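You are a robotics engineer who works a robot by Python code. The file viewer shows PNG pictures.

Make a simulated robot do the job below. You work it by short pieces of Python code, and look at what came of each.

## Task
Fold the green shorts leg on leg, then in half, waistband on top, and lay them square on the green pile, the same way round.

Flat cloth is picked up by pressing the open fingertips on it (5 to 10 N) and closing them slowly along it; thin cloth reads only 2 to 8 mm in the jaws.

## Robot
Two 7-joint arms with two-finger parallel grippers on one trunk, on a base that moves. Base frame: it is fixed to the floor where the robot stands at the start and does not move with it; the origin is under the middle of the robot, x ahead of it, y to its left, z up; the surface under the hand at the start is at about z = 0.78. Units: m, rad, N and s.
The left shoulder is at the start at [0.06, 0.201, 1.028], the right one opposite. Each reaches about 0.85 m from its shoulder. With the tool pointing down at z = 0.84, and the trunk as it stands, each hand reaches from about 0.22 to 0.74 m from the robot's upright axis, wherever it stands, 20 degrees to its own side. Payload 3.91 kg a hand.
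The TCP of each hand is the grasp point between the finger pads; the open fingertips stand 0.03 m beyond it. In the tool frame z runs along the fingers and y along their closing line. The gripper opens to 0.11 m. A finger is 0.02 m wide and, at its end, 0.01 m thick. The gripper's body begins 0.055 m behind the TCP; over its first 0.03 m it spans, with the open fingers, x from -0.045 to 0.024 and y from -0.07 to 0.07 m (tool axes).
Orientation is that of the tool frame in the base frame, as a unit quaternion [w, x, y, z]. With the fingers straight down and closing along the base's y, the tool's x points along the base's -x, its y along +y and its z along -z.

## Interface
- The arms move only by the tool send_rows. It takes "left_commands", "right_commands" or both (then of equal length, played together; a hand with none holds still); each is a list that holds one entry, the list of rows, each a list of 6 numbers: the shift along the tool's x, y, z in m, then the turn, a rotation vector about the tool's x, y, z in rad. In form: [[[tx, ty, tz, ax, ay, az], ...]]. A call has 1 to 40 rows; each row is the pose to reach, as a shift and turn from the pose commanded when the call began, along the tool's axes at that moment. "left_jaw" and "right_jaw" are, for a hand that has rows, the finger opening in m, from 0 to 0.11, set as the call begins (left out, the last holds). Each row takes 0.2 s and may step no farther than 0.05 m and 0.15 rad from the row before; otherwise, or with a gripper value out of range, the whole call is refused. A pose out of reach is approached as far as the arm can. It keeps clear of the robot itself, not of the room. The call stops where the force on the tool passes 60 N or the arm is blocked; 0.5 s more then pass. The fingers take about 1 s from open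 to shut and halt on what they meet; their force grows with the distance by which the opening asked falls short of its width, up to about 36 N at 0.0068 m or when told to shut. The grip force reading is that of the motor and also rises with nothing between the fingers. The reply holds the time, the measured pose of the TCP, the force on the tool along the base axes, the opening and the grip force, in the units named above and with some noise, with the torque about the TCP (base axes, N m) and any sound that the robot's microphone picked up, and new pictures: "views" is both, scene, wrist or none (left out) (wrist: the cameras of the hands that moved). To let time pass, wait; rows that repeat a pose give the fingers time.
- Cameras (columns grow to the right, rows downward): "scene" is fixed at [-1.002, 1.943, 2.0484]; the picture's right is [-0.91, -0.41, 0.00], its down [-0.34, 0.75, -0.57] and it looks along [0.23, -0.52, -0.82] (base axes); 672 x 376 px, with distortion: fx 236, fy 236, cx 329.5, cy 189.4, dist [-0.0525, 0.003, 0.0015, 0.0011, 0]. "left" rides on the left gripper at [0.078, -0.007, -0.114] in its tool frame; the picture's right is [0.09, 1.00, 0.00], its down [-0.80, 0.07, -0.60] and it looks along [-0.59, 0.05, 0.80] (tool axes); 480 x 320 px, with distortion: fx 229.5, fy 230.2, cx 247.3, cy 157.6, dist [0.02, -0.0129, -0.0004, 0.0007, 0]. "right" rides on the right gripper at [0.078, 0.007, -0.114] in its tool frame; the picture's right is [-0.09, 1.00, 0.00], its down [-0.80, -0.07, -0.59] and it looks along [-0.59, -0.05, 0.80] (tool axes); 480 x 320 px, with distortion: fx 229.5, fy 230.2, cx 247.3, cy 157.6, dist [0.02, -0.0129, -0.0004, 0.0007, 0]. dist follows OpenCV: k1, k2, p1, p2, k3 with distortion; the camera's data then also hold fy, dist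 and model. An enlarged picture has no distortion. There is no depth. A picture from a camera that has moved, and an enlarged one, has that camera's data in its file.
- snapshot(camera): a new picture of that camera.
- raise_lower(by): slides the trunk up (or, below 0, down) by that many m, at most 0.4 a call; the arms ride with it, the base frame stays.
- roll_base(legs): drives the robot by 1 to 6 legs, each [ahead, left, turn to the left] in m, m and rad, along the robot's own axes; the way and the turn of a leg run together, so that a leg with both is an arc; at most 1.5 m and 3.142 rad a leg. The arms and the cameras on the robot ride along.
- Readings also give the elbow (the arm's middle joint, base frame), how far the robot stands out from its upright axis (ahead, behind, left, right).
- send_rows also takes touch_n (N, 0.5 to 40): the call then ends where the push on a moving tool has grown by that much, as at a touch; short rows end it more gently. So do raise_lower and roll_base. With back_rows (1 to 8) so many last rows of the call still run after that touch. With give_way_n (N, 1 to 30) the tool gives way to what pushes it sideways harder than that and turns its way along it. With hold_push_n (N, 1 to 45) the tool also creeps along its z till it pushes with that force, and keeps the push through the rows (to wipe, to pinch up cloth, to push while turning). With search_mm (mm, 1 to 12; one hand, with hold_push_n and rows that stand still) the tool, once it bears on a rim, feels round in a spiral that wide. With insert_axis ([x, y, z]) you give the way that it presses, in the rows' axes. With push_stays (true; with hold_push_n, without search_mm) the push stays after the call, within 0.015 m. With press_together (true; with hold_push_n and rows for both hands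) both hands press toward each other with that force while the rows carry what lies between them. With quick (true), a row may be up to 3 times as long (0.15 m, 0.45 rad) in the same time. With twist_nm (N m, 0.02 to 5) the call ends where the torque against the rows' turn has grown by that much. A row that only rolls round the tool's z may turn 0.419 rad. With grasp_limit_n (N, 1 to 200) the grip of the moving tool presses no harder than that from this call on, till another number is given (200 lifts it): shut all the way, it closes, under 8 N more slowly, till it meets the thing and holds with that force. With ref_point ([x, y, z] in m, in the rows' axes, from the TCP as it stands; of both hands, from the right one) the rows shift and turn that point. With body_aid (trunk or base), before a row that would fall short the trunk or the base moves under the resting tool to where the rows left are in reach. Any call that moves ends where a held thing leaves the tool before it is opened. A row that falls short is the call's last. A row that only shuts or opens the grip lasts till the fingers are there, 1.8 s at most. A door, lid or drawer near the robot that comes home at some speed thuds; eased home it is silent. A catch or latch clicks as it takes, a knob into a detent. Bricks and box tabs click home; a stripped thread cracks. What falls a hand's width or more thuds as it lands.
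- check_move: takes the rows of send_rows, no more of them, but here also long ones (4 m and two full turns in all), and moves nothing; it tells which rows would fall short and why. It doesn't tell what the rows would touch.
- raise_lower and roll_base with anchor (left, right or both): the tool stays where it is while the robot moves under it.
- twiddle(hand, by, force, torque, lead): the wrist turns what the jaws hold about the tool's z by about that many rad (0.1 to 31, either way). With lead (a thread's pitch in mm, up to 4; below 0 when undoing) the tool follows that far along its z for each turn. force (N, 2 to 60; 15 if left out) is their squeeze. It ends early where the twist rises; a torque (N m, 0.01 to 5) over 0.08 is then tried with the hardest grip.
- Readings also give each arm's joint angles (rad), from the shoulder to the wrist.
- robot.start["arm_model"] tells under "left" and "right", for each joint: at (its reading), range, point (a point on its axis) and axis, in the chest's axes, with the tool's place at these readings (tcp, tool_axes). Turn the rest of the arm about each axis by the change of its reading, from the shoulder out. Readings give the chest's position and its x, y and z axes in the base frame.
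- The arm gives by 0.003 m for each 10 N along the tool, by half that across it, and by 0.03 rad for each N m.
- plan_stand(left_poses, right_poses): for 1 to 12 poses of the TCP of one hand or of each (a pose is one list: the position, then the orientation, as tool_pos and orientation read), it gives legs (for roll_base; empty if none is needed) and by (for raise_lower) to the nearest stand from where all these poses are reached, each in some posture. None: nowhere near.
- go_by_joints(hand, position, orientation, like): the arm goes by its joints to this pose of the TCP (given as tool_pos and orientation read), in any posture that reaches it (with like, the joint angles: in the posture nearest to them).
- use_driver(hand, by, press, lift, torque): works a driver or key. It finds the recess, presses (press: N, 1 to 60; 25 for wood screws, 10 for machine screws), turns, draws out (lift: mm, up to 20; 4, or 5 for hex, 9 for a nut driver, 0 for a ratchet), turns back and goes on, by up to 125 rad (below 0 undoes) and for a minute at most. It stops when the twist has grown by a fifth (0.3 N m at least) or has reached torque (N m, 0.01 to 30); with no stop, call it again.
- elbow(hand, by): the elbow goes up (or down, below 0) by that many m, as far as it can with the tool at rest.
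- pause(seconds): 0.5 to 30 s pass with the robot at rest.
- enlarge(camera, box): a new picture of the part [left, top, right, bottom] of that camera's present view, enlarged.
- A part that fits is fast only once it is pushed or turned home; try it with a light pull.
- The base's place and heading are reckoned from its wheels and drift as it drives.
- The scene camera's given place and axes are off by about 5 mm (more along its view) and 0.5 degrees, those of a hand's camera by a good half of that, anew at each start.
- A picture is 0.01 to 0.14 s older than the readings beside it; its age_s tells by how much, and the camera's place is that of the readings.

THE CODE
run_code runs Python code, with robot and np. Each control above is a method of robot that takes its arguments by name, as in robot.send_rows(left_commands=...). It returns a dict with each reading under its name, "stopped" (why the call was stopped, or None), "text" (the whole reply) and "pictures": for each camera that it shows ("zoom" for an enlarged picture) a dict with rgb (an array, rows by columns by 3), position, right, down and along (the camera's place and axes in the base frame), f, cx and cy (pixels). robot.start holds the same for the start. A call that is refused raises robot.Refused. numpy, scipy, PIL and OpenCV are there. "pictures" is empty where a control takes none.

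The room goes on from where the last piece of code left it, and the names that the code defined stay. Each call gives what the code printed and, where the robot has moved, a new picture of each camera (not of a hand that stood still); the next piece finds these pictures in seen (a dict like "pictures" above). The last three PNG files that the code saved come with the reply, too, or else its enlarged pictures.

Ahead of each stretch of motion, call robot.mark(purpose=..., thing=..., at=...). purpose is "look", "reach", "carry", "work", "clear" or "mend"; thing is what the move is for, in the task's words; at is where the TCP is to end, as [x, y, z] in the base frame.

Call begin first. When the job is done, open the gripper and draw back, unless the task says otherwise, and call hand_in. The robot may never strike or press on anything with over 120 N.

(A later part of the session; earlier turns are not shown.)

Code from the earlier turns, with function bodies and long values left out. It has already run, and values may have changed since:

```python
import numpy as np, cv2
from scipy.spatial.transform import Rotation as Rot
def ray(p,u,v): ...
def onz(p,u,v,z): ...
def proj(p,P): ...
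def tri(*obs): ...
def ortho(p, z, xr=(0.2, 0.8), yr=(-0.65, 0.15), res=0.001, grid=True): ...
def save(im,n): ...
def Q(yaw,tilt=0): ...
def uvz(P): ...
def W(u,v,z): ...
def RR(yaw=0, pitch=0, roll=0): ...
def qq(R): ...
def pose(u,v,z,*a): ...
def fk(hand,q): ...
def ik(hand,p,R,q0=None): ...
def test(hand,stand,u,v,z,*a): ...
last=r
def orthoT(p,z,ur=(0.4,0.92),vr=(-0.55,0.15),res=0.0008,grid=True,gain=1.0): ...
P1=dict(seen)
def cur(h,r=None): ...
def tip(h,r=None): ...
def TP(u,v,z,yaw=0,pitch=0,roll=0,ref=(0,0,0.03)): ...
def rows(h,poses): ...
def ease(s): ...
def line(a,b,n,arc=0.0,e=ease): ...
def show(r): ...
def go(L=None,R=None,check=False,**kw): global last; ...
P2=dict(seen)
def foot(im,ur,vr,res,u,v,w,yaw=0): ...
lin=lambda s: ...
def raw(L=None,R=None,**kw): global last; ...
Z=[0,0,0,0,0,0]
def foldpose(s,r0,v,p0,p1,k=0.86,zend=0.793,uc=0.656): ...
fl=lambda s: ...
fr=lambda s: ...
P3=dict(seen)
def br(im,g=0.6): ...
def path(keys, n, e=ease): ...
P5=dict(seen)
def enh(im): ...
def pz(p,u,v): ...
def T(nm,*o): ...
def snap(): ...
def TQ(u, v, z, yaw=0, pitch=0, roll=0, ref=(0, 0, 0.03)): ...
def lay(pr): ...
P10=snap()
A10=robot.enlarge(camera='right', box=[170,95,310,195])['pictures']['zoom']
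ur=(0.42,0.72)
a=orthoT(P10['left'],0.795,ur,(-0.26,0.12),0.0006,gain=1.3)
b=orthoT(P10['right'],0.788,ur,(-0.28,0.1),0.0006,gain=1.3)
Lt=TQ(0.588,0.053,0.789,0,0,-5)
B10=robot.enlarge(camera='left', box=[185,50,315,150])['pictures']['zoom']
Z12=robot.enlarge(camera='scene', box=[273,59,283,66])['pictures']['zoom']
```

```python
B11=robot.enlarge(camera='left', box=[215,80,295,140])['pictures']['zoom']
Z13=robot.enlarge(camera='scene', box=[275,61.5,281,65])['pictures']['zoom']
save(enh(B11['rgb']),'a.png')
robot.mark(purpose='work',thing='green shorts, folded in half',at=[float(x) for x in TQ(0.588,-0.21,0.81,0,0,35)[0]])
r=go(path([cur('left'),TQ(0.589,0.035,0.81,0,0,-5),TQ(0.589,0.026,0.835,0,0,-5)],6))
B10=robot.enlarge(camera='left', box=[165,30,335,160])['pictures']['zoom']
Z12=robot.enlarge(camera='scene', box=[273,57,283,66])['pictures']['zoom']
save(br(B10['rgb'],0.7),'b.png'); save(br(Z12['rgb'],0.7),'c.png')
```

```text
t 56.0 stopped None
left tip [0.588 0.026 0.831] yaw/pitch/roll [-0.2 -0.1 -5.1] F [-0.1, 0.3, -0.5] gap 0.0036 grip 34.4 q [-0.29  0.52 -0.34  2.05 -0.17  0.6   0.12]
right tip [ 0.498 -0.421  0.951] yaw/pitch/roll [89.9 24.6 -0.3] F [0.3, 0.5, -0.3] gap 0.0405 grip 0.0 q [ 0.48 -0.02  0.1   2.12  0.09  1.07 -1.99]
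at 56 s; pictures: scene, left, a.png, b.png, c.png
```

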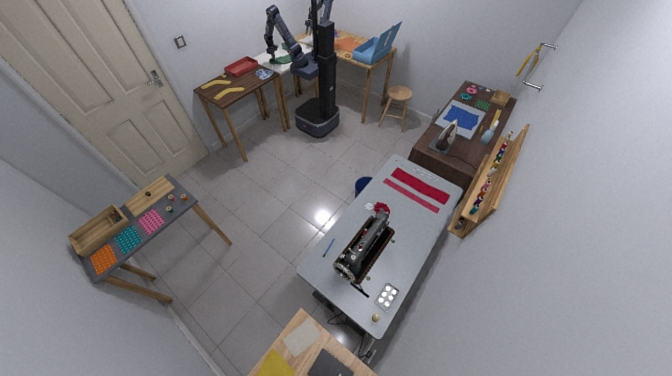

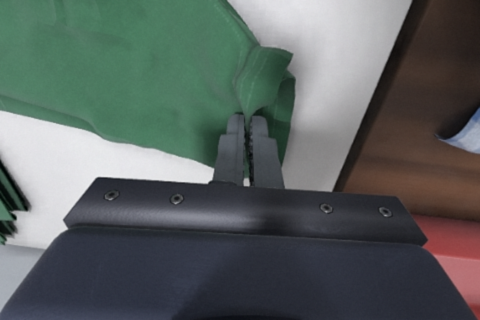

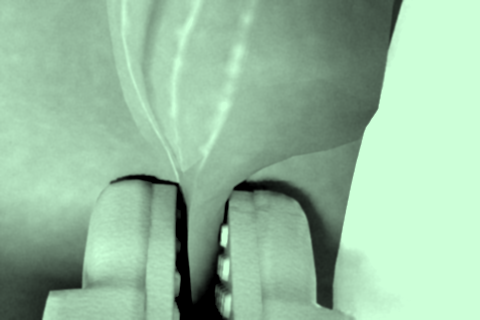

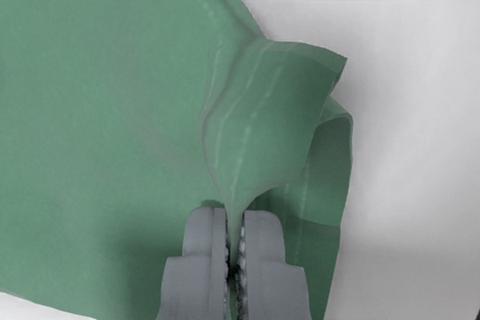

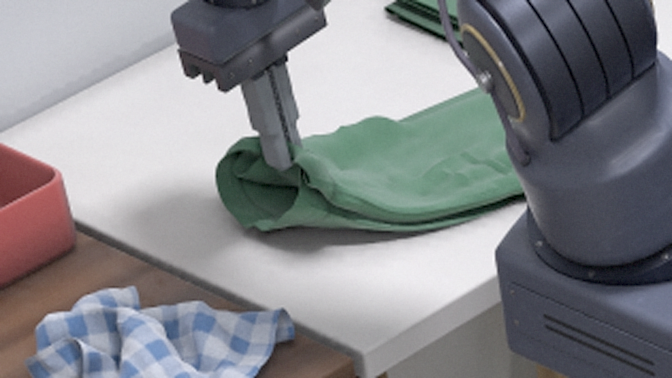

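```python
Z13=robot.enlarge(camera='scene', box=[274,59,282,64])['pictures']['zoom']
im=Z13['rgb']; h,w=im.shape[:2]
c=cv2.resize(im[110:300,150:420],None,fx=3,fy=3,interpolation=cv2.INTER_CUBIC)
save(br(c,0.6),'c.png')
B11=robot.enlarge(camera='left', box=[225,40,315,180])['pictures']['zoom']
A11=robot.enlarge(camera='right', box=[200,110,290,195])['pictures']['zoom']
save(np.hstack([enh(B11['rgb']),br(A11['rgb'],0.7)]),'a.png')
print(last['left_finger_gap'],last['left_grasp_force'])
```

```text
0.0036 34.4
at 56 s; pictures: c.png, a.png
```

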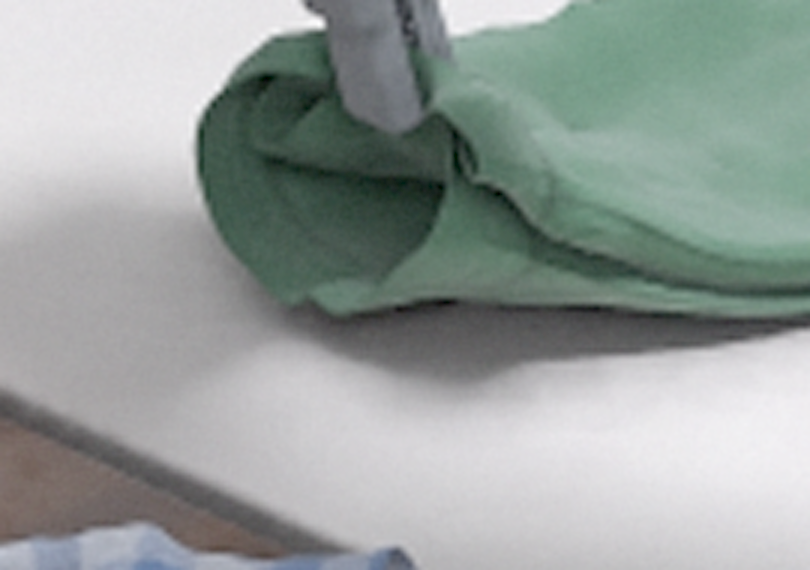

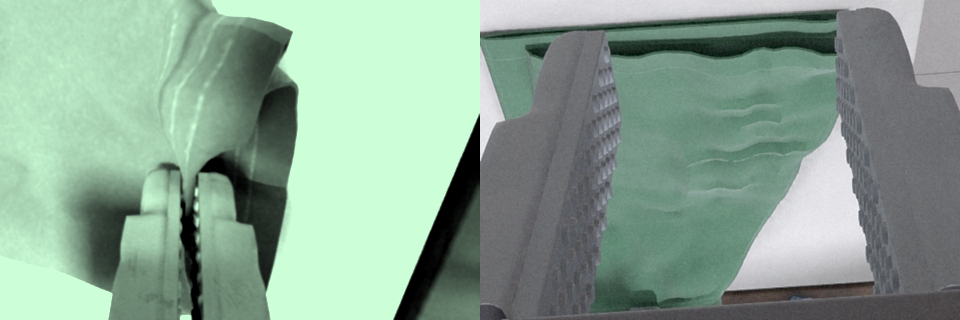

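```python
def crop(p,box,s):
    im=cv2.resize(p['rgb'][box[1]:box[3],box[0]:box[2]],None,fx=s,fy=s,interpolation=cv2.INTER_CUBIC)
    return br(im,0.6)
a=crop(P2['right'],(0,0,160,170),3); b=crop(P3['right'],(20,30,200,180),3); c=crop(P10['right'],(0,0,160,130),3); e=crop(P5['left'],(0,125,70,245),4)
H=520
def pad(i): return np.pad(i,((0,H-i.shape[0]),(0,4),(0,0)))
save(np.hstack([pad(a),pad(b)]),'a.png'); save(np.hstack([pad(c),pad(e)]),'b.png')
save(br(np.hstack([orthoT(P3['right'],0.80,(0.64,0.91),(-0.5,-0.24),0.0006),orthoT(P1['left'],0.80,(0.64,0.91),(-0.5,-0.24),0.0006),orthoT(P10['right'],0.80,(0.64,0.91),(-0.5,-0.24),0.0006)]),0.7),'c.png')
```

```text
at 56 s; pictures: a.png, b.png, c.png
```

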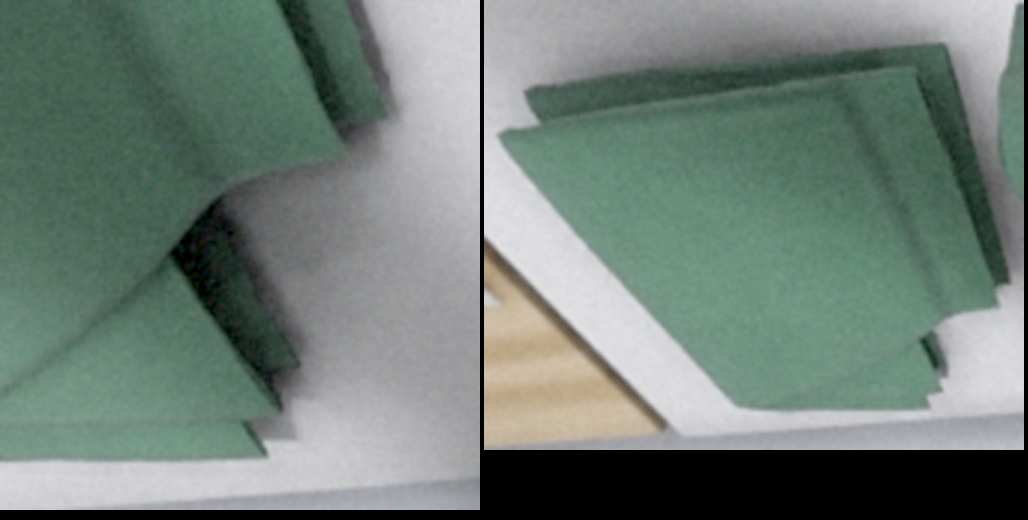

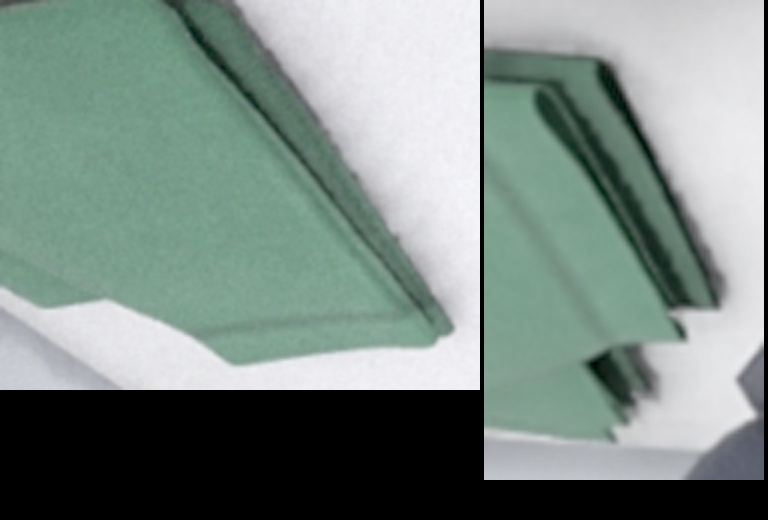

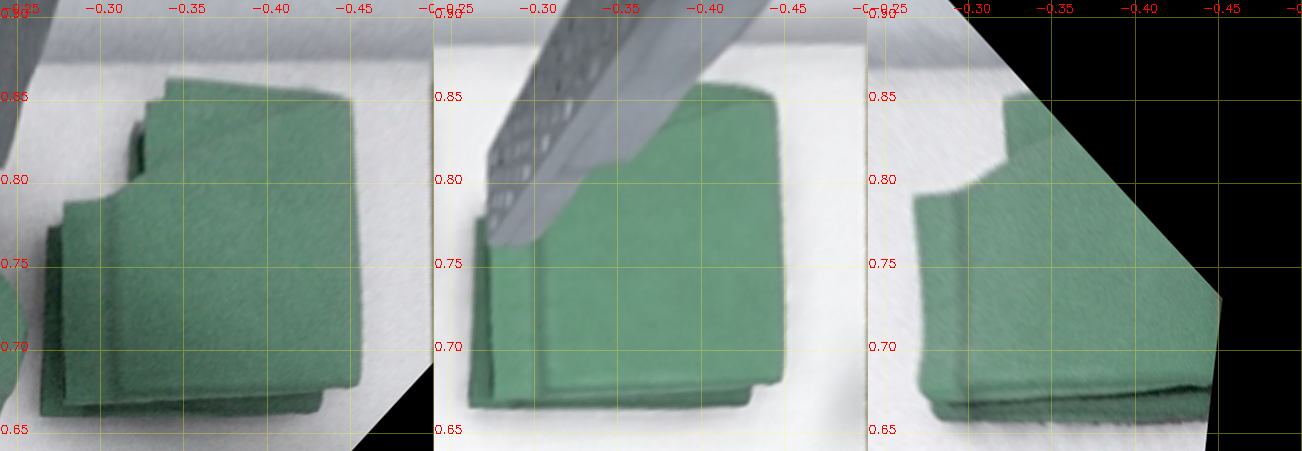

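```python
K=[cur('left'),TQ(0.588,-0.005,0.868,0,0,-5),TQ(0.588,-0.05,0.892,0,0,-3),TQ(0.588,-0.095,0.898,0,0,4),TQ(0.588,-0.135,0.888,0,0,14)]
L=path(K,13)
go(L+[TQ(0.588,-0.18,0.855,0,0,30),TQ(0.588,-0.215,0.81,0,0,40)],check=True)
r=go(L)
B10=robot.enlarge(camera='left', box=[130,0,370,175])['pictures']['zoom']
Z12=robot.enlarge(camera='scene', box=[276,48,300,67])['pictures']['zoom']
save(br(B10['rgb'],0.7),'b.png'); save(br(Z12['rgb'],0.7),'c.png')
```

```text
every row is in reach
t 59.5 stopped None
left tip [ 0.588 -0.135  0.888] yaw/pitch/roll [ 0.4 -0.2 14. ] F [-0.1, 0.7, -0.4] gap 0.0037 grip 34.0 q [-0.88  0.76 -0.35  1.76 -0.29  1.02  0.78]
right tip [ 0.498 -0.422  0.951] yaw/pitch/roll [89.8 24.8 -0.3] F [0.1, 0.4, -0.8] gap 0.0405 grip 0.1 q [ 0.48 -0.02  0.1   2.12  0.09  1.07 -1.99]
at 60 s; pictures: scene, left, b.png, c.png
```

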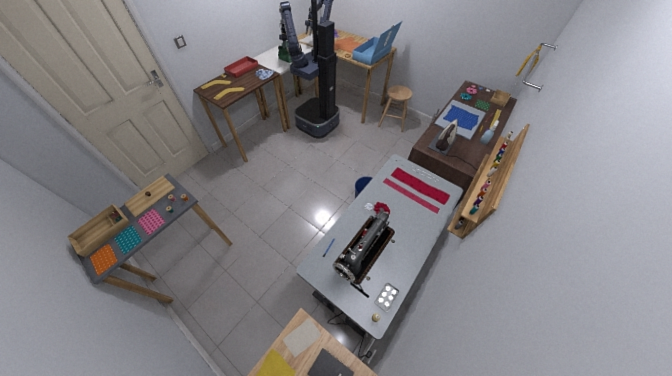

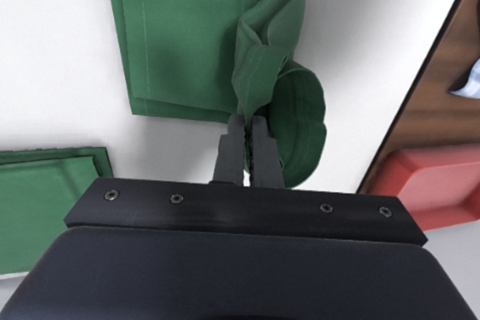

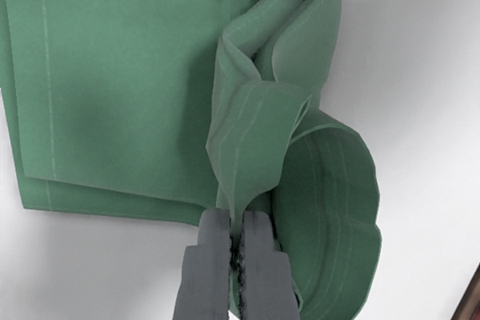

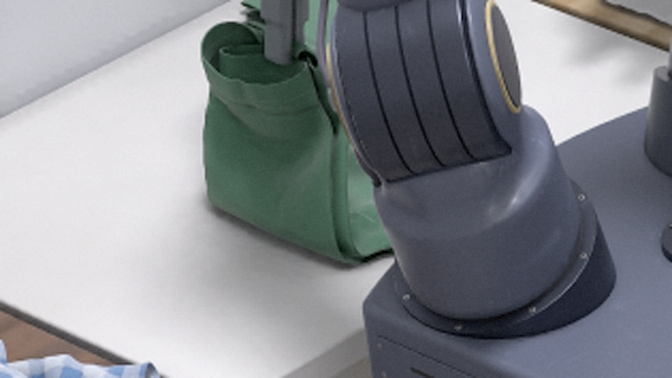

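```python
P11=snap()
ur=(0.42,0.72)
a=orthoT(P11['left'],0.785,ur,(-0.28,0.02),0.0006,gain=1.3)
b=orthoT(P11['right'],0.785,ur,(-0.28,0.02),0.0006,gain=1.3)
save(np.hstack([a,b]),'b.png')
A11=robot.enlarge(camera='right', box=[150,95,330,200])['pictures']['zoom']; save(br(A11['rgb'],0.7),'a.png')
for nm,(u,v,z) in dict(f1=(212,207,0.782),f2=(345,264,0.782),f3=(206,180,0.80)).items(): print(nm,uvz(onz(Z12,u,v,z))+np.array([0.025,-0.01,0]))
```

```text
f1 [ 0.632 -0.078  0.782]
f2 [ 0.483 -0.079  0.782]
f3 [ 0.638 -0.082  0.8  ]
at 60 s; pictures: b.png, a.png
```

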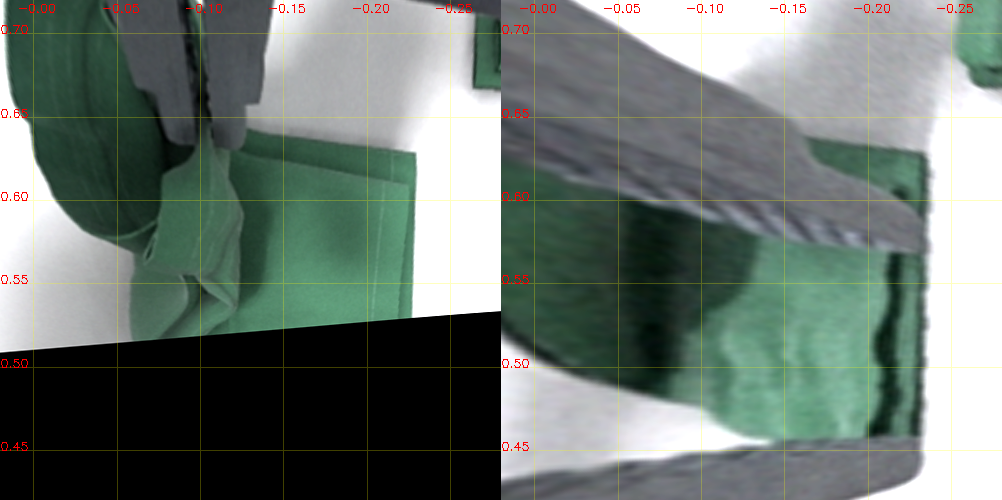

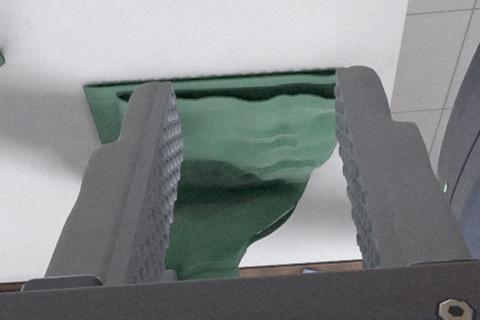

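```python
K=[cur('left'),TQ(0.588,-0.172,0.866,0,0,26),TQ(0.588,-0.200,0.836,0,0,36),TQ(0.588,-0.214,0.808,0,0,41)]
L=path(K,11)
go(L,check=True)
r=go(L)
B10=robot.enlarge(camera='left', box=[130,0,400,185])['pictures']['zoom']
Z12=robot.enlarge(camera='scene', box=[276,48,300,67])['pictures']['zoom']
A11=robot.enlarge(camera='right', box=[150,85,330,200])['pictures']['zoom']
save(br(np.hstack([B10['rgb'],A11['rgb']]),0.7),'b.png'); save(br(Z12['rgb'],0.7),'c.png')
P12=snap()
ur=(0.42,0.72)
save(orthoT(P12['left'],0.79,ur,(-0.3,0.0),0.0005,gain=1.3),'a.png')
```

```text
every row is in reach
t 62.3 stopped None
left tip [ 0.588 -0.213  0.808] yaw/pitch/roll [ 0.1  0.2 41.2] F [0.2, 0.6, -0.1] gap 0.0037 grip 34.4 q [-1.04  1.35 -0.36  1.26 -0.32  1.4   1.  ]
right tip [ 0.498 -0.422  0.951] yaw/pitch/roll [89.8 24.8 -0.3] F [0.1, 0.5, -0.6] gap 0.0405 grip 0.0 q [ 0.48 -0.02  0.1   2.12  0.09  1.07 -1.99]
at 63 s; pictures: scene, left, b.png, c.png, a.png
```

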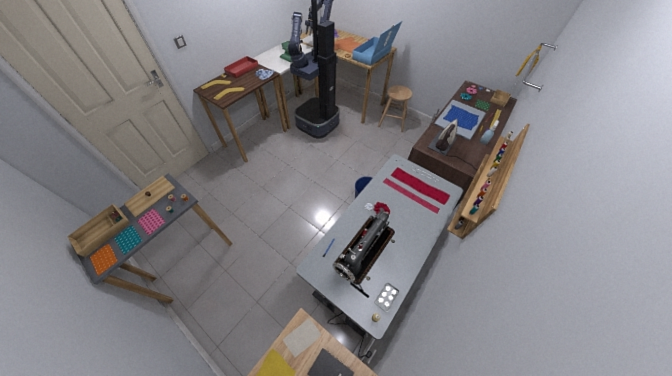

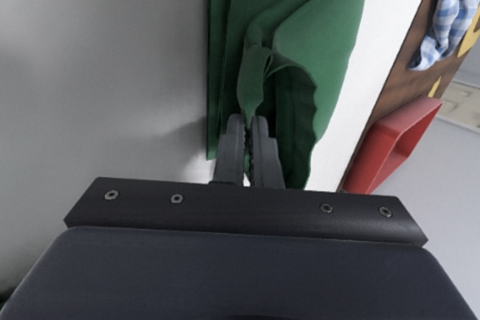

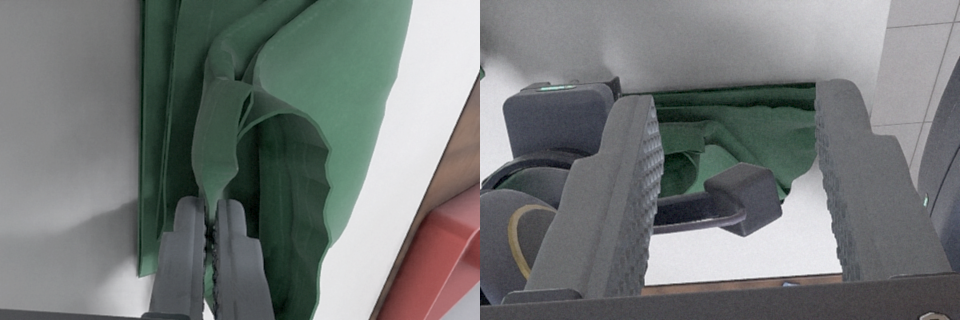

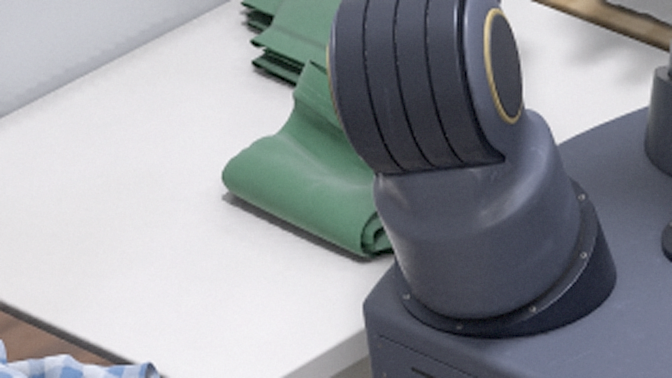

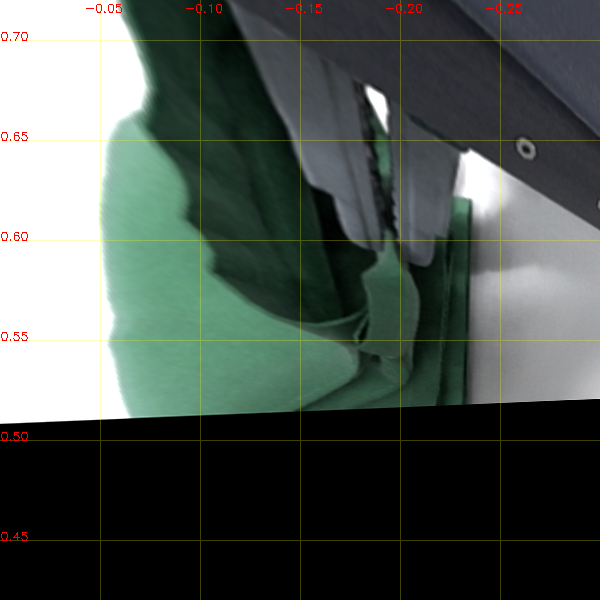

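```python
L=[TQ(0.588,-0.215,0.809,0,0,39),TQ(0.588,-0.220,0.808,0,0,34),TQ(0.588,-0.230,0.805,0,0,28),TQ(0.588,-0.243,0.802,0,0,22),TQ(0.588,-0.257,0.800,0,0,16),TQ(0.588,-0.270,0.800,0,0,11),TQ(0.588,-0.279,0.806,0,0,8)]
L+=path([L[-1],TQ(0.585,-0.277,0.85,0,0,4),TQ(0.572,-0.235,0.888,0,0,0),TQ(0.562,-0.19,0.895,0,0,0)],9,e=lambda s:0.3*s+0.7*ease(s))
go(L,check=True)
robot.mark(purpose='clear',thing='waistband of the green shorts',at=[float(x) for x in L[-1][0]])
r=go(L,left_jaw=0.035)
Z12=robot.enlarge(camera='scene', box=[276,48,300,67])['pictures']['zoom']
A11=robot.enlarge(camera='right', box=[165,85,315,200])['pictures']['zoom']
save(br(A11['rgb'],0.7),'b.png'); save(br(Z12['rgb'],0.7),'c.png')
P13=snap()
save(orthoT(P13['left'],0.795,ur,(-0.3,0.0),0.0005,gain=1.3),'a.png')
```

```text
every row is in reach
t 66.3 stopped None
left tip [ 0.562 -0.19   0.895] yaw/pitch/roll [-0.3 -0.   0. ] F [-0.3, 0.2, -0.2] gap 0.0347 grip 0.3 q [-0.83  0.67 -0.21  1.83 -0.19  0.87  0.79]
right tip [ 0.498 -0.422  0.951] yaw/pitch/roll [89.8 24.8 -0.3] F [0.2, 0.5, -0.4] gap 0.0405 grip 0.1 q [ 0.48 -0.02  0.1   2.12  0.09  1.07 -1.99]
at 66 s; pictures: scene, left, b.png, c.png, a.png
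```

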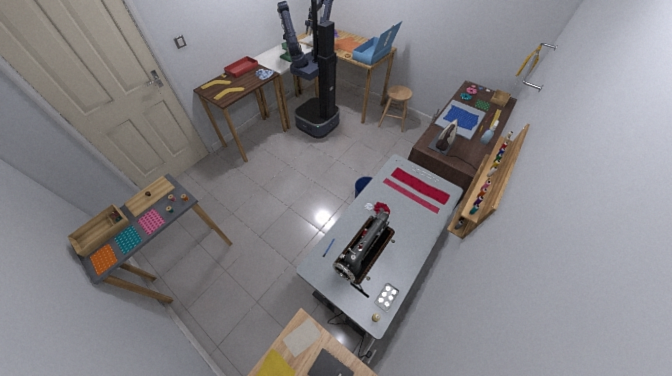

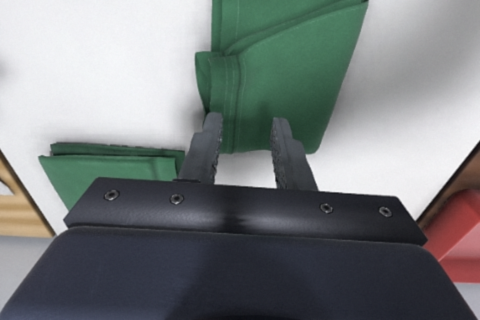

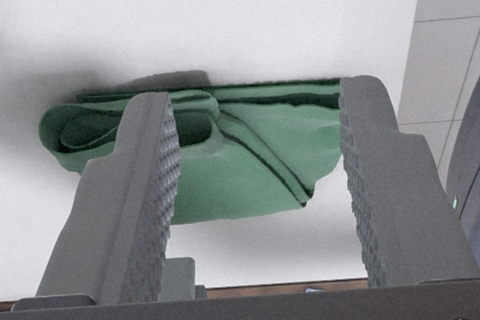

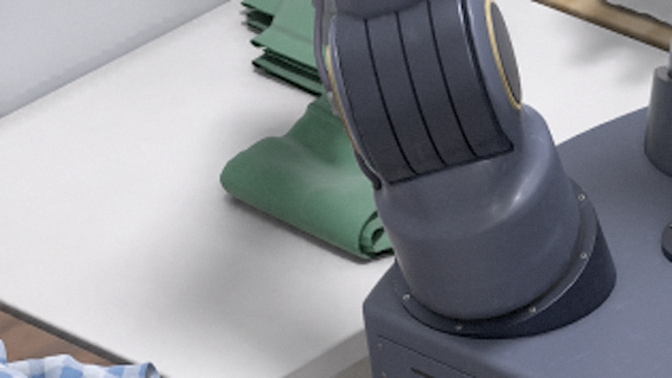

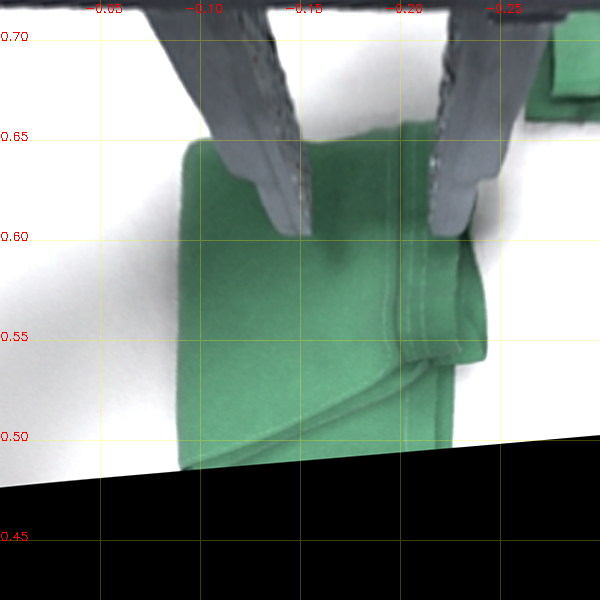

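```python
B13=robot.enlarge(camera='left', box=[180,0,380,165])['pictures']['zoom']
A13=robot.enlarge(camera='right', box=[170,105,290,185])['pictures']['zoom']
Z14=robot.enlarge(camera='scene', box=[282,54,294,62])['pictures']['zoom']
save(np.hstack([br(B13['rgb'],0.7),br(A13['rgb'],0.7)]),'a.png'); save(br(Z14['rgb'],0.7),'c.png')
for p in (P13['left'],P13['right']): print(uvz(p['position']))
```

```text
[ 0.484 -0.196  1.039]
[ 0.49  -0.554  1.048]
at 66 s; pictures: a.png, c.png
```

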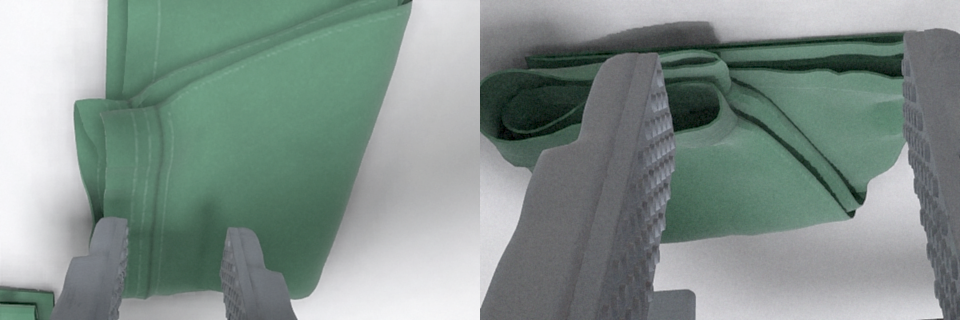

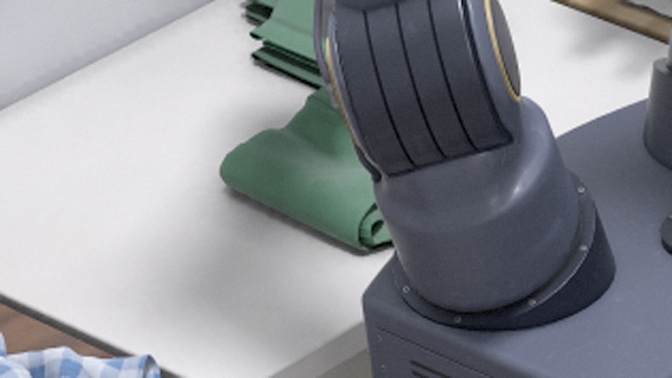

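```python
def onplane(pa,a1,a2,pb,b):
    n=np.cross(ray(pa,*a1),ray(pa,*a2)); dd=ray(pb,*b)
    return pb['position']+dd*((pa['position']-pb['position'])@n)/(dd@n)
for b in [(240,105),(215,127),(190,131),(95,130),(45,143),(10,130),(2,100)]:
    print('top edge',b,uvz(onplane(B13,(105,112),(104,215),A13,b)))
T('inner corner',(B13,75,101),(A13,249,64))
T('outer corner',(B13,104,112),(A13,244,100))
# fold silhouette
for b in [(373,218),(300,228),(190,243)]:
    print('fold',b,uvz(onplane(B13,(412,3),(315,285),A13,b)))
print(uvz(onz(A13,45,58,0.781)),uvz(onz(A13,420,33,0.781)))
Z15=robot.enlarge(camera='scene', box=[280,50,300,64])['pictures']['zoom']
print(uvz(onz(Z14,362,250,0.781)),uvz(onz(Z14,228,197,0.781)))
c=cv2.resize(Z14['rgb'][80:280,200:420],None,fx=3,fy=3,interpolation=cv2.INTER_CUBIC); save(br(c,0.6),'c.png')
```

```text
top edge (240, 105) [ 0.541 -0.225  0.812]
top edge (215, 127) [ 0.552 -0.224  0.822]
top edge (190, 131) [ 0.563 -0.224  0.823]
top edge (95, 130) [ 0.605 -0.225  0.82 ]
top edge (45, 143) [ 0.627 -0.225  0.824]
top edge (10, 130) [ 0.643 -0.226  0.817]
top edge (2, 100) [ 0.648 -0.228  0.802]
inner corner [ 0.536 -0.241  0.803] [0.0023, 0.0023]
outer corner [ 0.54  -0.226  0.81 ] [0.0011, 0.0011]
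fold (373, 218) [ 0.484 -0.092  0.802]
fold (300, 228) [ 0.526 -0.095  0.806]
fold (190, 243) [ 0.588 -0.099  0.813]
[ 0.63  -0.23   0.781] [ 0.459 -0.227  0.781]
[ 0.455 -0.087  0.781] [ 0.6   -0.081  0.781]
at 66 s; pictures: c.png
```

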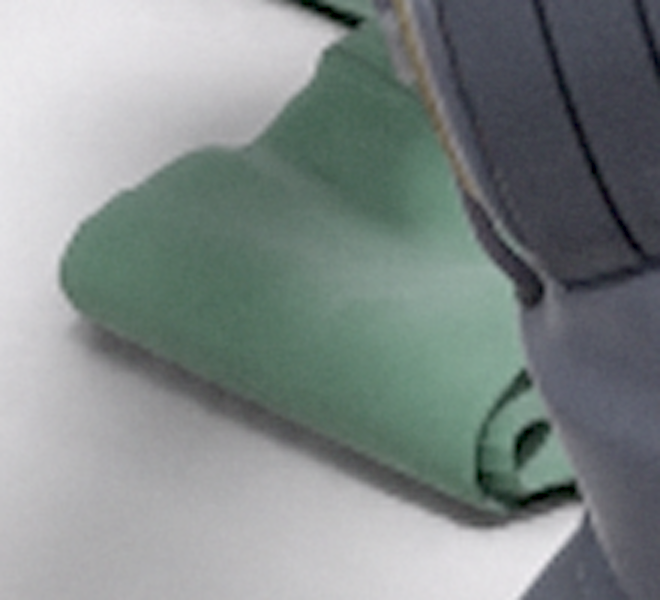

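```python
N=20
Lk=[cur('left'),TQ(0.55,-0.05,0.925,0),TQ(0.53,0.16,0.95,0)]
L=path(Lk,14); L+= [L[-1]]*(N-len(L))
Rk=[cur('right'),TQ(0.52,-0.32,0.93,120,0,14),TQ(0.552,-0.17,0.885,160,0,-3),TQ(0.562,-0.094,0.838,179.9,0,-9.5)]
R=path(Rk,N)
go(L,R,check=True)
go(L+[L[-1]],R+[TQ(0.562,-0.102,0.787,180,0,-9.5)],check=True)
print(max((a[1].inv()*b[1]).magnitude() for a,b in zip(R[1:],R[:-1])),max(np.linalg.norm(a[0]-b[0]) for a,b in zip(L[1:],L[:-1])))
st=(0.194,-0.165,0)
def testQ(hand,P,q0=None):
    Rb=Rot.from_euler('z',-0.239); c=np.array(last['chest position'])
    q,e,er=ik(hand,Rb.inv().apply(P[0]-c),Rb.inv()*P[1],q0); print(hand,q.round(2),round(e,3),round(er,3)); return q
q=testQ('right',TQ(0.562,-0.102,0.787,180,0,-9.5),last['right_joint angles'])
for P in (TQ(0.562,-0.13,0.93,180),TQ(0.66,-0.2,0.94,90),TQ(0.756,-0.28,0.93,0,0,10),TQ(0.756,-0.35,0.87,0,0,35),TQ(0.756,-0.404,0.815,0,0,50)): q=testQ('right',P,q)
```

```text
every row is in reach
every row is in reach
0.12862492416571908 0.0378623674785499
right [-0.65  1.04  0.12  1.68 -0.63  0.9  -1.9 ] 0.0 0.0
right [-0.53  0.64  0.25  1.76 -0.46  1.06 -2.1 ] 0.0 0.0
right [-0.56  0.67 -0.15  1.55 -0.25  1.1  -0.99] 0.0 0.0
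right [-0.41  0.79 -0.42  1.27  0.13  1.15  0.05] 0.0 0.0
right [ 0.07  0.82 -0.22  1.29  0.46  1.14 -0.44] 0.0 0.0
right [ 0.37  1.01 -0.11  1.11  0.59  1.31 -0.67] 0.0 0.0
at 66 s; pictures: scene
```

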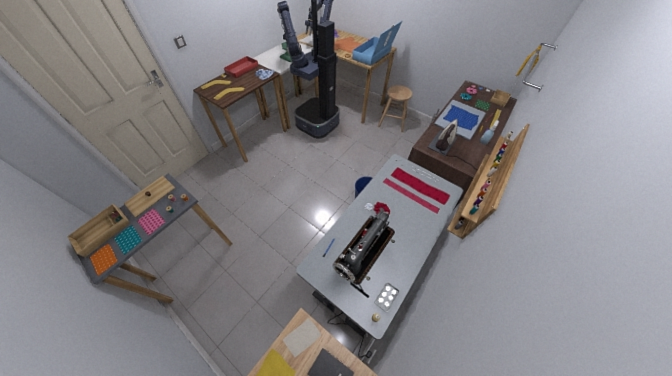

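```python
robot.mark(purpose='reach',thing='folded green shorts',at=[float(x) for x in TQ(0.562,-0.102,0.787,180,0,-9.5)[0]])
r=go(L,R,right_jaw=0.045)
P14=snap()
ur=(0.42,0.70); vr=(-0.3,-0.02)
save(foot(orthoT(P14['right'],0.797,ur,vr,0.0005,gain=1.3),ur,vr,0.0005,0.562,-0.102,0.045),'a.png')
Z12=robot.enlarge(camera='scene', box=[276,48,300,67])['pictures']['zoom']; save(br(Z12['rgb'],0.7),'c.png')
```

```text
t 71.4 stopped None
left tip [0.53 0.16 0.95] yaw/pitch/roll [-0.3 -0.   0. ] F [-0.4, 0.1, 0.1] gap 0.0347 grip 0.0 q [-0.3   0.04 -0.53  2.03 -0.38  1.03 -0.04]
right tip [ 0.563 -0.093  0.838] yaw/pitch/roll [179.8  -0.    9.5] F [0.2, -0.1, 0.0] gap 0.0445 grip 0.2 q [-0.48  1.    0.43  1.65 -0.8   1.14 -1.77]
at 71 s; pictures: scene, right, left, a.png, c.png
```

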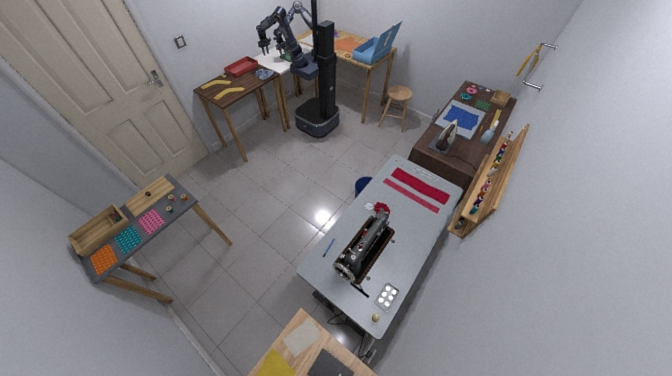

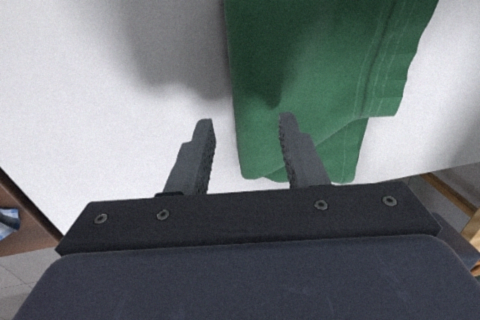

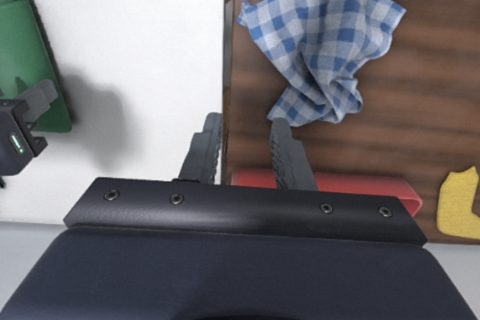

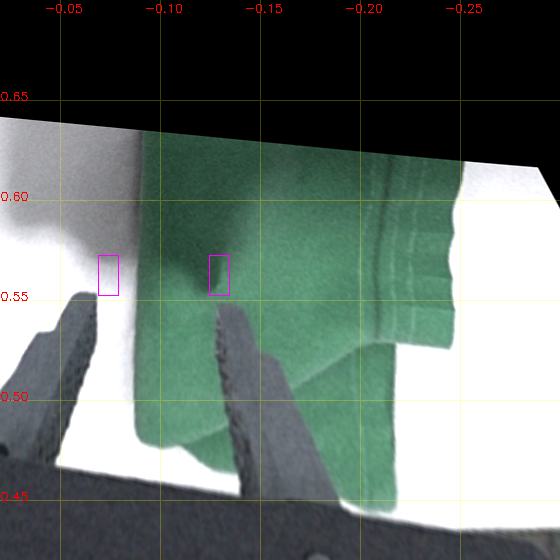

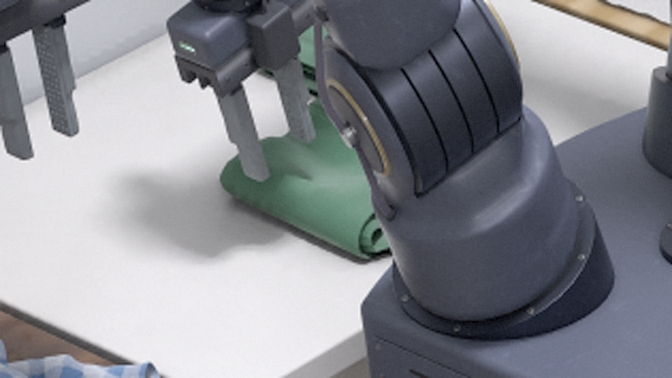

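```python
r=go(R=line(cur('right'),TQ(0.562,-0.1045,0.792,180,0,-9.5),6))
r=raw(R=[Z]*3,hold_push_n=6)
A14=robot.enlarge(camera='right', box=[170,20,400,180])['pictures']['zoom']; save(br(A14['rgb'],0.7),'a.png')
Z12=robot.enlarge(camera='scene', box=[280,54,292,63])['pictures']['zoom']; save(br(Z12['rgb'],0.7),'c.png')
print(r['right_ft_torque'])
```

```text
t 73.0 stopped None
left tip [0.53 0.16 0.95] yaw/pitch/roll [-0.3 -0.   0. ] F [-0.2, 0.2, -0.1] gap 0.0347 grip 0.2 q [-0.3   0.04 -0.52  2.03 -0.38  1.03 -0.04]
right tip [ 0.561 -0.104  0.792] yaw/pitch/roll [179.7  -0.    9.5] F [0.3, 0.4, 0.2] gap 0.0445 grip 0.0 q [-0.46  1.06  0.38  1.7  -0.87  1.03 -1.73]
t 73.9 stopped None
left tip [0.53 0.16 0.95] yaw/pitch/roll [-0.3 -0.   0. ] F [-0.1, 0.1, -0.1] gap 0.0347 grip 0.1 q [-0.3   0.04 -0.53  2.03 -0.38  1.03 -0.04]
right tip [ 0.562 -0.105  0.787] yaw/pitch/roll [179.8  -0.    9.6] F [0.3, 0.4, 1.6] gap 0.0445 grip 0.0 q [-0.46  1.07  0.37  1.7  -0.87  1.02 -1.72]
[-0.02, 0.03, -0.01]
at 74 s; pictures: scene, right, a.png, c.png
```

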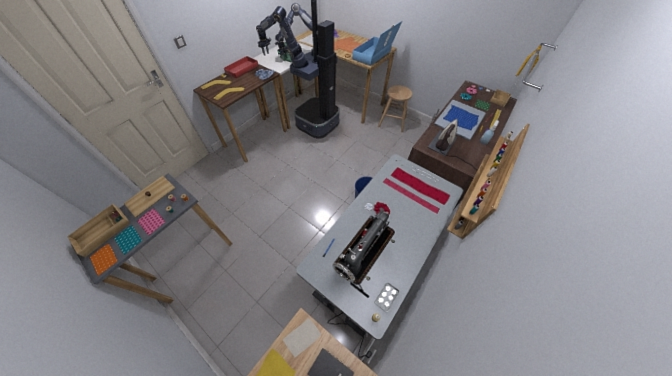

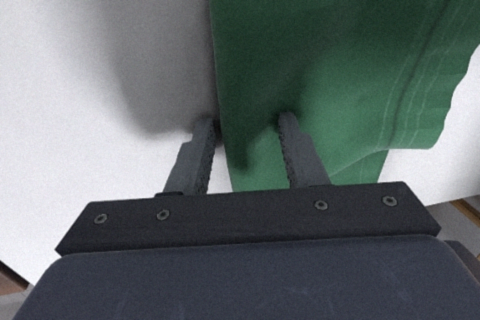

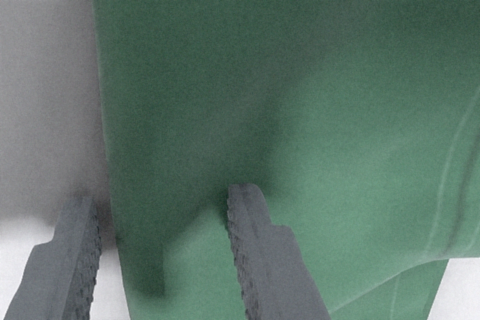

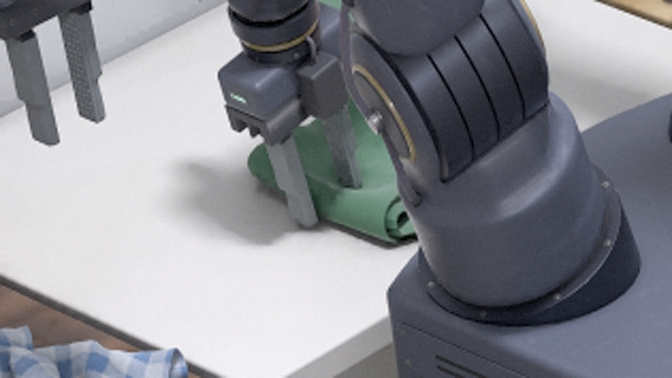

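```python
robot.mark(purpose='work',thing='folded green shorts',at=[float(x) for x in TQ(0.562,-0.119,0.79,180,0,-9.5)[0]])
r=raw(R=[Z]*2,hold_push_n=6)
r=raw(R=[[0,s,0,0,0,0] for s in (0.002,0.004,0.006,0.008,0.010,0.011)],hold_push_n=6,right_jaw=0.018,grasp_limit_n=7.5)
A14=robot.enlarge(camera='right', box=[170,20,400,180])['pictures']['zoom']; save(br(A14['rgb'],0.7),'a.png')
Z12=robot.enlarge(camera='scene', box=[280,54,292,63])['pictures']['zoom']; save(br(Z12['rgb'],0.7),'c.png')
```

```text
t 74.7 stopped None
left tip [0.53 0.16 0.95] yaw/pitch/roll [-0.3 -0.   0. ] F [-0.4, 0.3, -0.2] gap 0.0347 grip 0.0 q [-0.3   0.04 -0.53  2.03 -0.38  1.03 -0.04]
right tip [ 0.561 -0.106  0.785] yaw/pitch/roll [179.8  -0.    9.6] F [0.0, -0.3, 4.3] gap 0.0442 grip 0.1 q [-0.46  1.08  0.37  1.7  -0.88  1.01 -1.72]
t 76.7 stopped None
left tip [0.53 0.16 0.95] yaw/pitch/roll [-0.3 -0.   0. ] F [-0.1, 0.2, -0.1] gap 0.0347 grip 0.1 q [-0.3   0.03 -0.52  2.04 -0.38  1.03 -0.04]
right tip [ 0.562 -0.117  0.786] yaw/pitch/roll [179.8   0.2   9.8] F [0.0, 0.5, 5.4] gap 0.0223 grip 2.8 q [-0.44  1.06  0.36  1.72 -0.88  1.   -1.73]
at 77 s; pictures: scene, right, a.png, c.png
```

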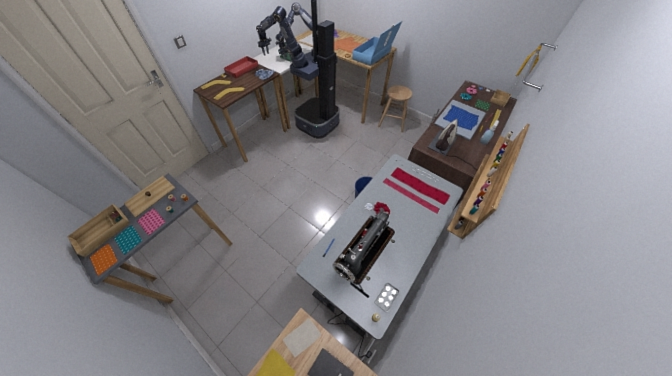

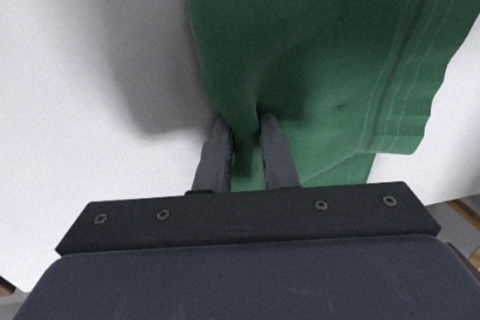

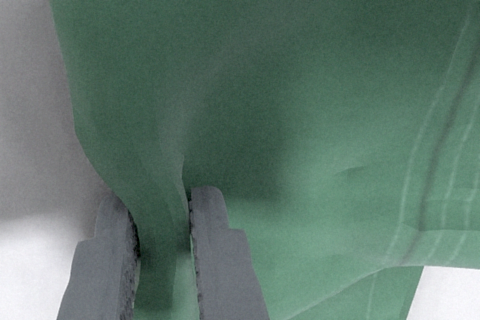

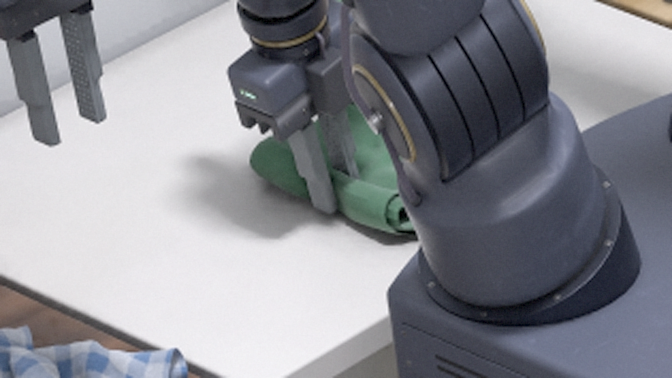

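```python
r=raw(R=[[0,s,0,0,0,0] for s in (0.002,0.004,0.005,0.005,0.005)],hold_push_n=5,right_jaw=0.0,grasp_limit_n=30)
print(uvz(tip('right')))
robot.mark(purpose='carry',thing='folded green shorts',at=[float(x) for x in TQ(0.756,-0.404,0.815,1.5,0,50)[0]])
r=go(R=path([cur('right'),TQ(0.562,-0.124,0.81,180,0,-10),TQ(0.562,-0.135,0.845,180,0,-10)],6))
A14=robot.enlarge(camera='right', box=[170,20,400,180])['pictures']['zoom']; save(br(A14['rgb'],0.7),'a.png')
Z12=robot.enlarge(camera='scene', box=[280,50,294,63])['pictures']['zoom']; save(br(Z12['rgb'],0.7),'c.png')
```

```text
t 78.3 stopped None
left tip [0.53 0.16 0.95] yaw/pitch/roll [-0.3 -0.   0. ] F [0.0, 0.3, -0.2] gap 0.0347 grip 0.1 q [-0.3   0.03 -0.52  2.04 -0.38  1.03 -0.04]
right tip [ 0.562 -0.121  0.787] yaw/pitch/roll [ 1.798e+02 -1.000e-01  9.600e+00] F [0.9, 2.3, 4.9] gap 0.0067 grip 29.4 q [-0.43  1.04  0.36  1.74 -0.89  1.   -1.73]
[ 0.562 -0.121  0.787]
t 80.1 stopped None
left tip [0.53 0.16 0.95] yaw/pitch/roll [-0.3 -0.   0. ] F [-0.2, 0.2, 0.1] gap 0.0347 grip 0.1 q [-0.3   0.03 -0.52  2.04 -0.38  1.03 -0.04]
right tip [ 0.562 -0.136  0.843] yaw/pitch/roll [-179.7    0.3   10. ] F [0.1, -0.2, -1.0] gap 0.0066 grip 28.5 q [-0.41  0.91  0.42  1.76 -0.81  1.11 -1.81]
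at 80 s; pictures: scene, right, a.png, c.png
```

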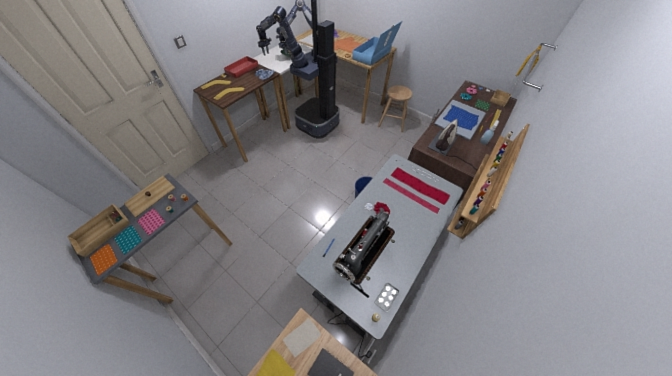

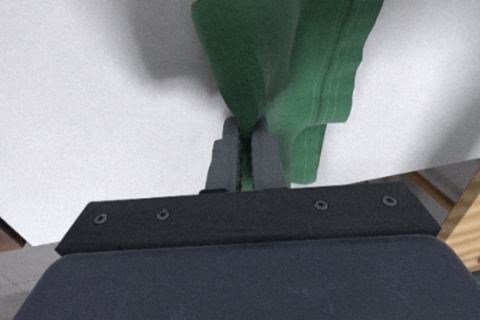

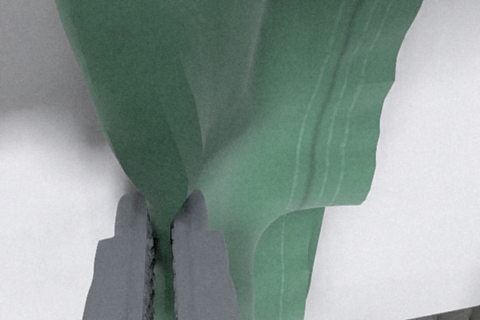

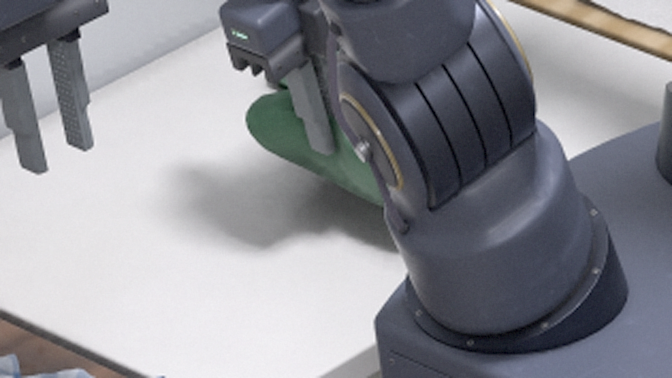

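```python
from scipy.interpolate import PchipInterpolator as PI
def ppath(keys,ts,n,f=TP,e=ease):
    fn=PI(ts,np.array(keys,float)); return [f(*fn(e(i/n))) for i in range(1,n+1)]
keys=[(0.562,-0.136,0.843,180,0,10),(0.563,-0.168,0.895,180,0,10),(0.572,-0.19,0.94,176,0,10),(0.66,-0.25,0.958,92,0,12),(0.742,-0.30,0.952,10,0,18),(0.752,-0.305,0.945,1.5,0,20)]
R=ppath(keys,[0,0.07,0.16,0.55,0.94,1.0],40,e=lambda s:0.45*s+0.55*ease(s))
print(max((a[1].inv()*b[1]).magnitude() for a,b in zip(R[1:],R[:-1])),max(np.linalg.norm(a[0]-b[0]) for a,b in zip(R[1:],R[:-1])))
c=go(R=R,check=True)
if 'every row is in reach' in c['text']:
    r=go(R=R)
    A14=robot.enlarge(camera='right', box=[110,0,400,195])['pictures']['zoom']; save(br(A14['rgb'],0.7),'a.png')
    Z12=robot.enlarge(camera='scene', box=[274,32,304,56])['pictures']['zoom']; save(br(Z12['rgb'],0.7),'c.png')
```

```text
0.146139418003345 0.01476551745860036
every row is in reach
t 89.3 stopped None
left tip [0.53  0.159 0.95 ] yaw/pitch/roll [-0.3 -0.   0. ] F [-0.3, 0.3, 0.2] gap 0.0347 grip 0.1 q [-0.3   0.03 -0.52  2.04 -0.38  1.03 -0.04]
right tip [ 0.752 -0.305  0.946] yaw/pitch/roll [ 1.4 -0.1 20.1] F [0.1, 0.7, -1.2] gap 0.0065 grip 28.2 q [-0.1   0.69 -0.07  1.29  0.05  1.17  0.01]
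at 90 s; pictures: scene, right, a.png, c.png
```

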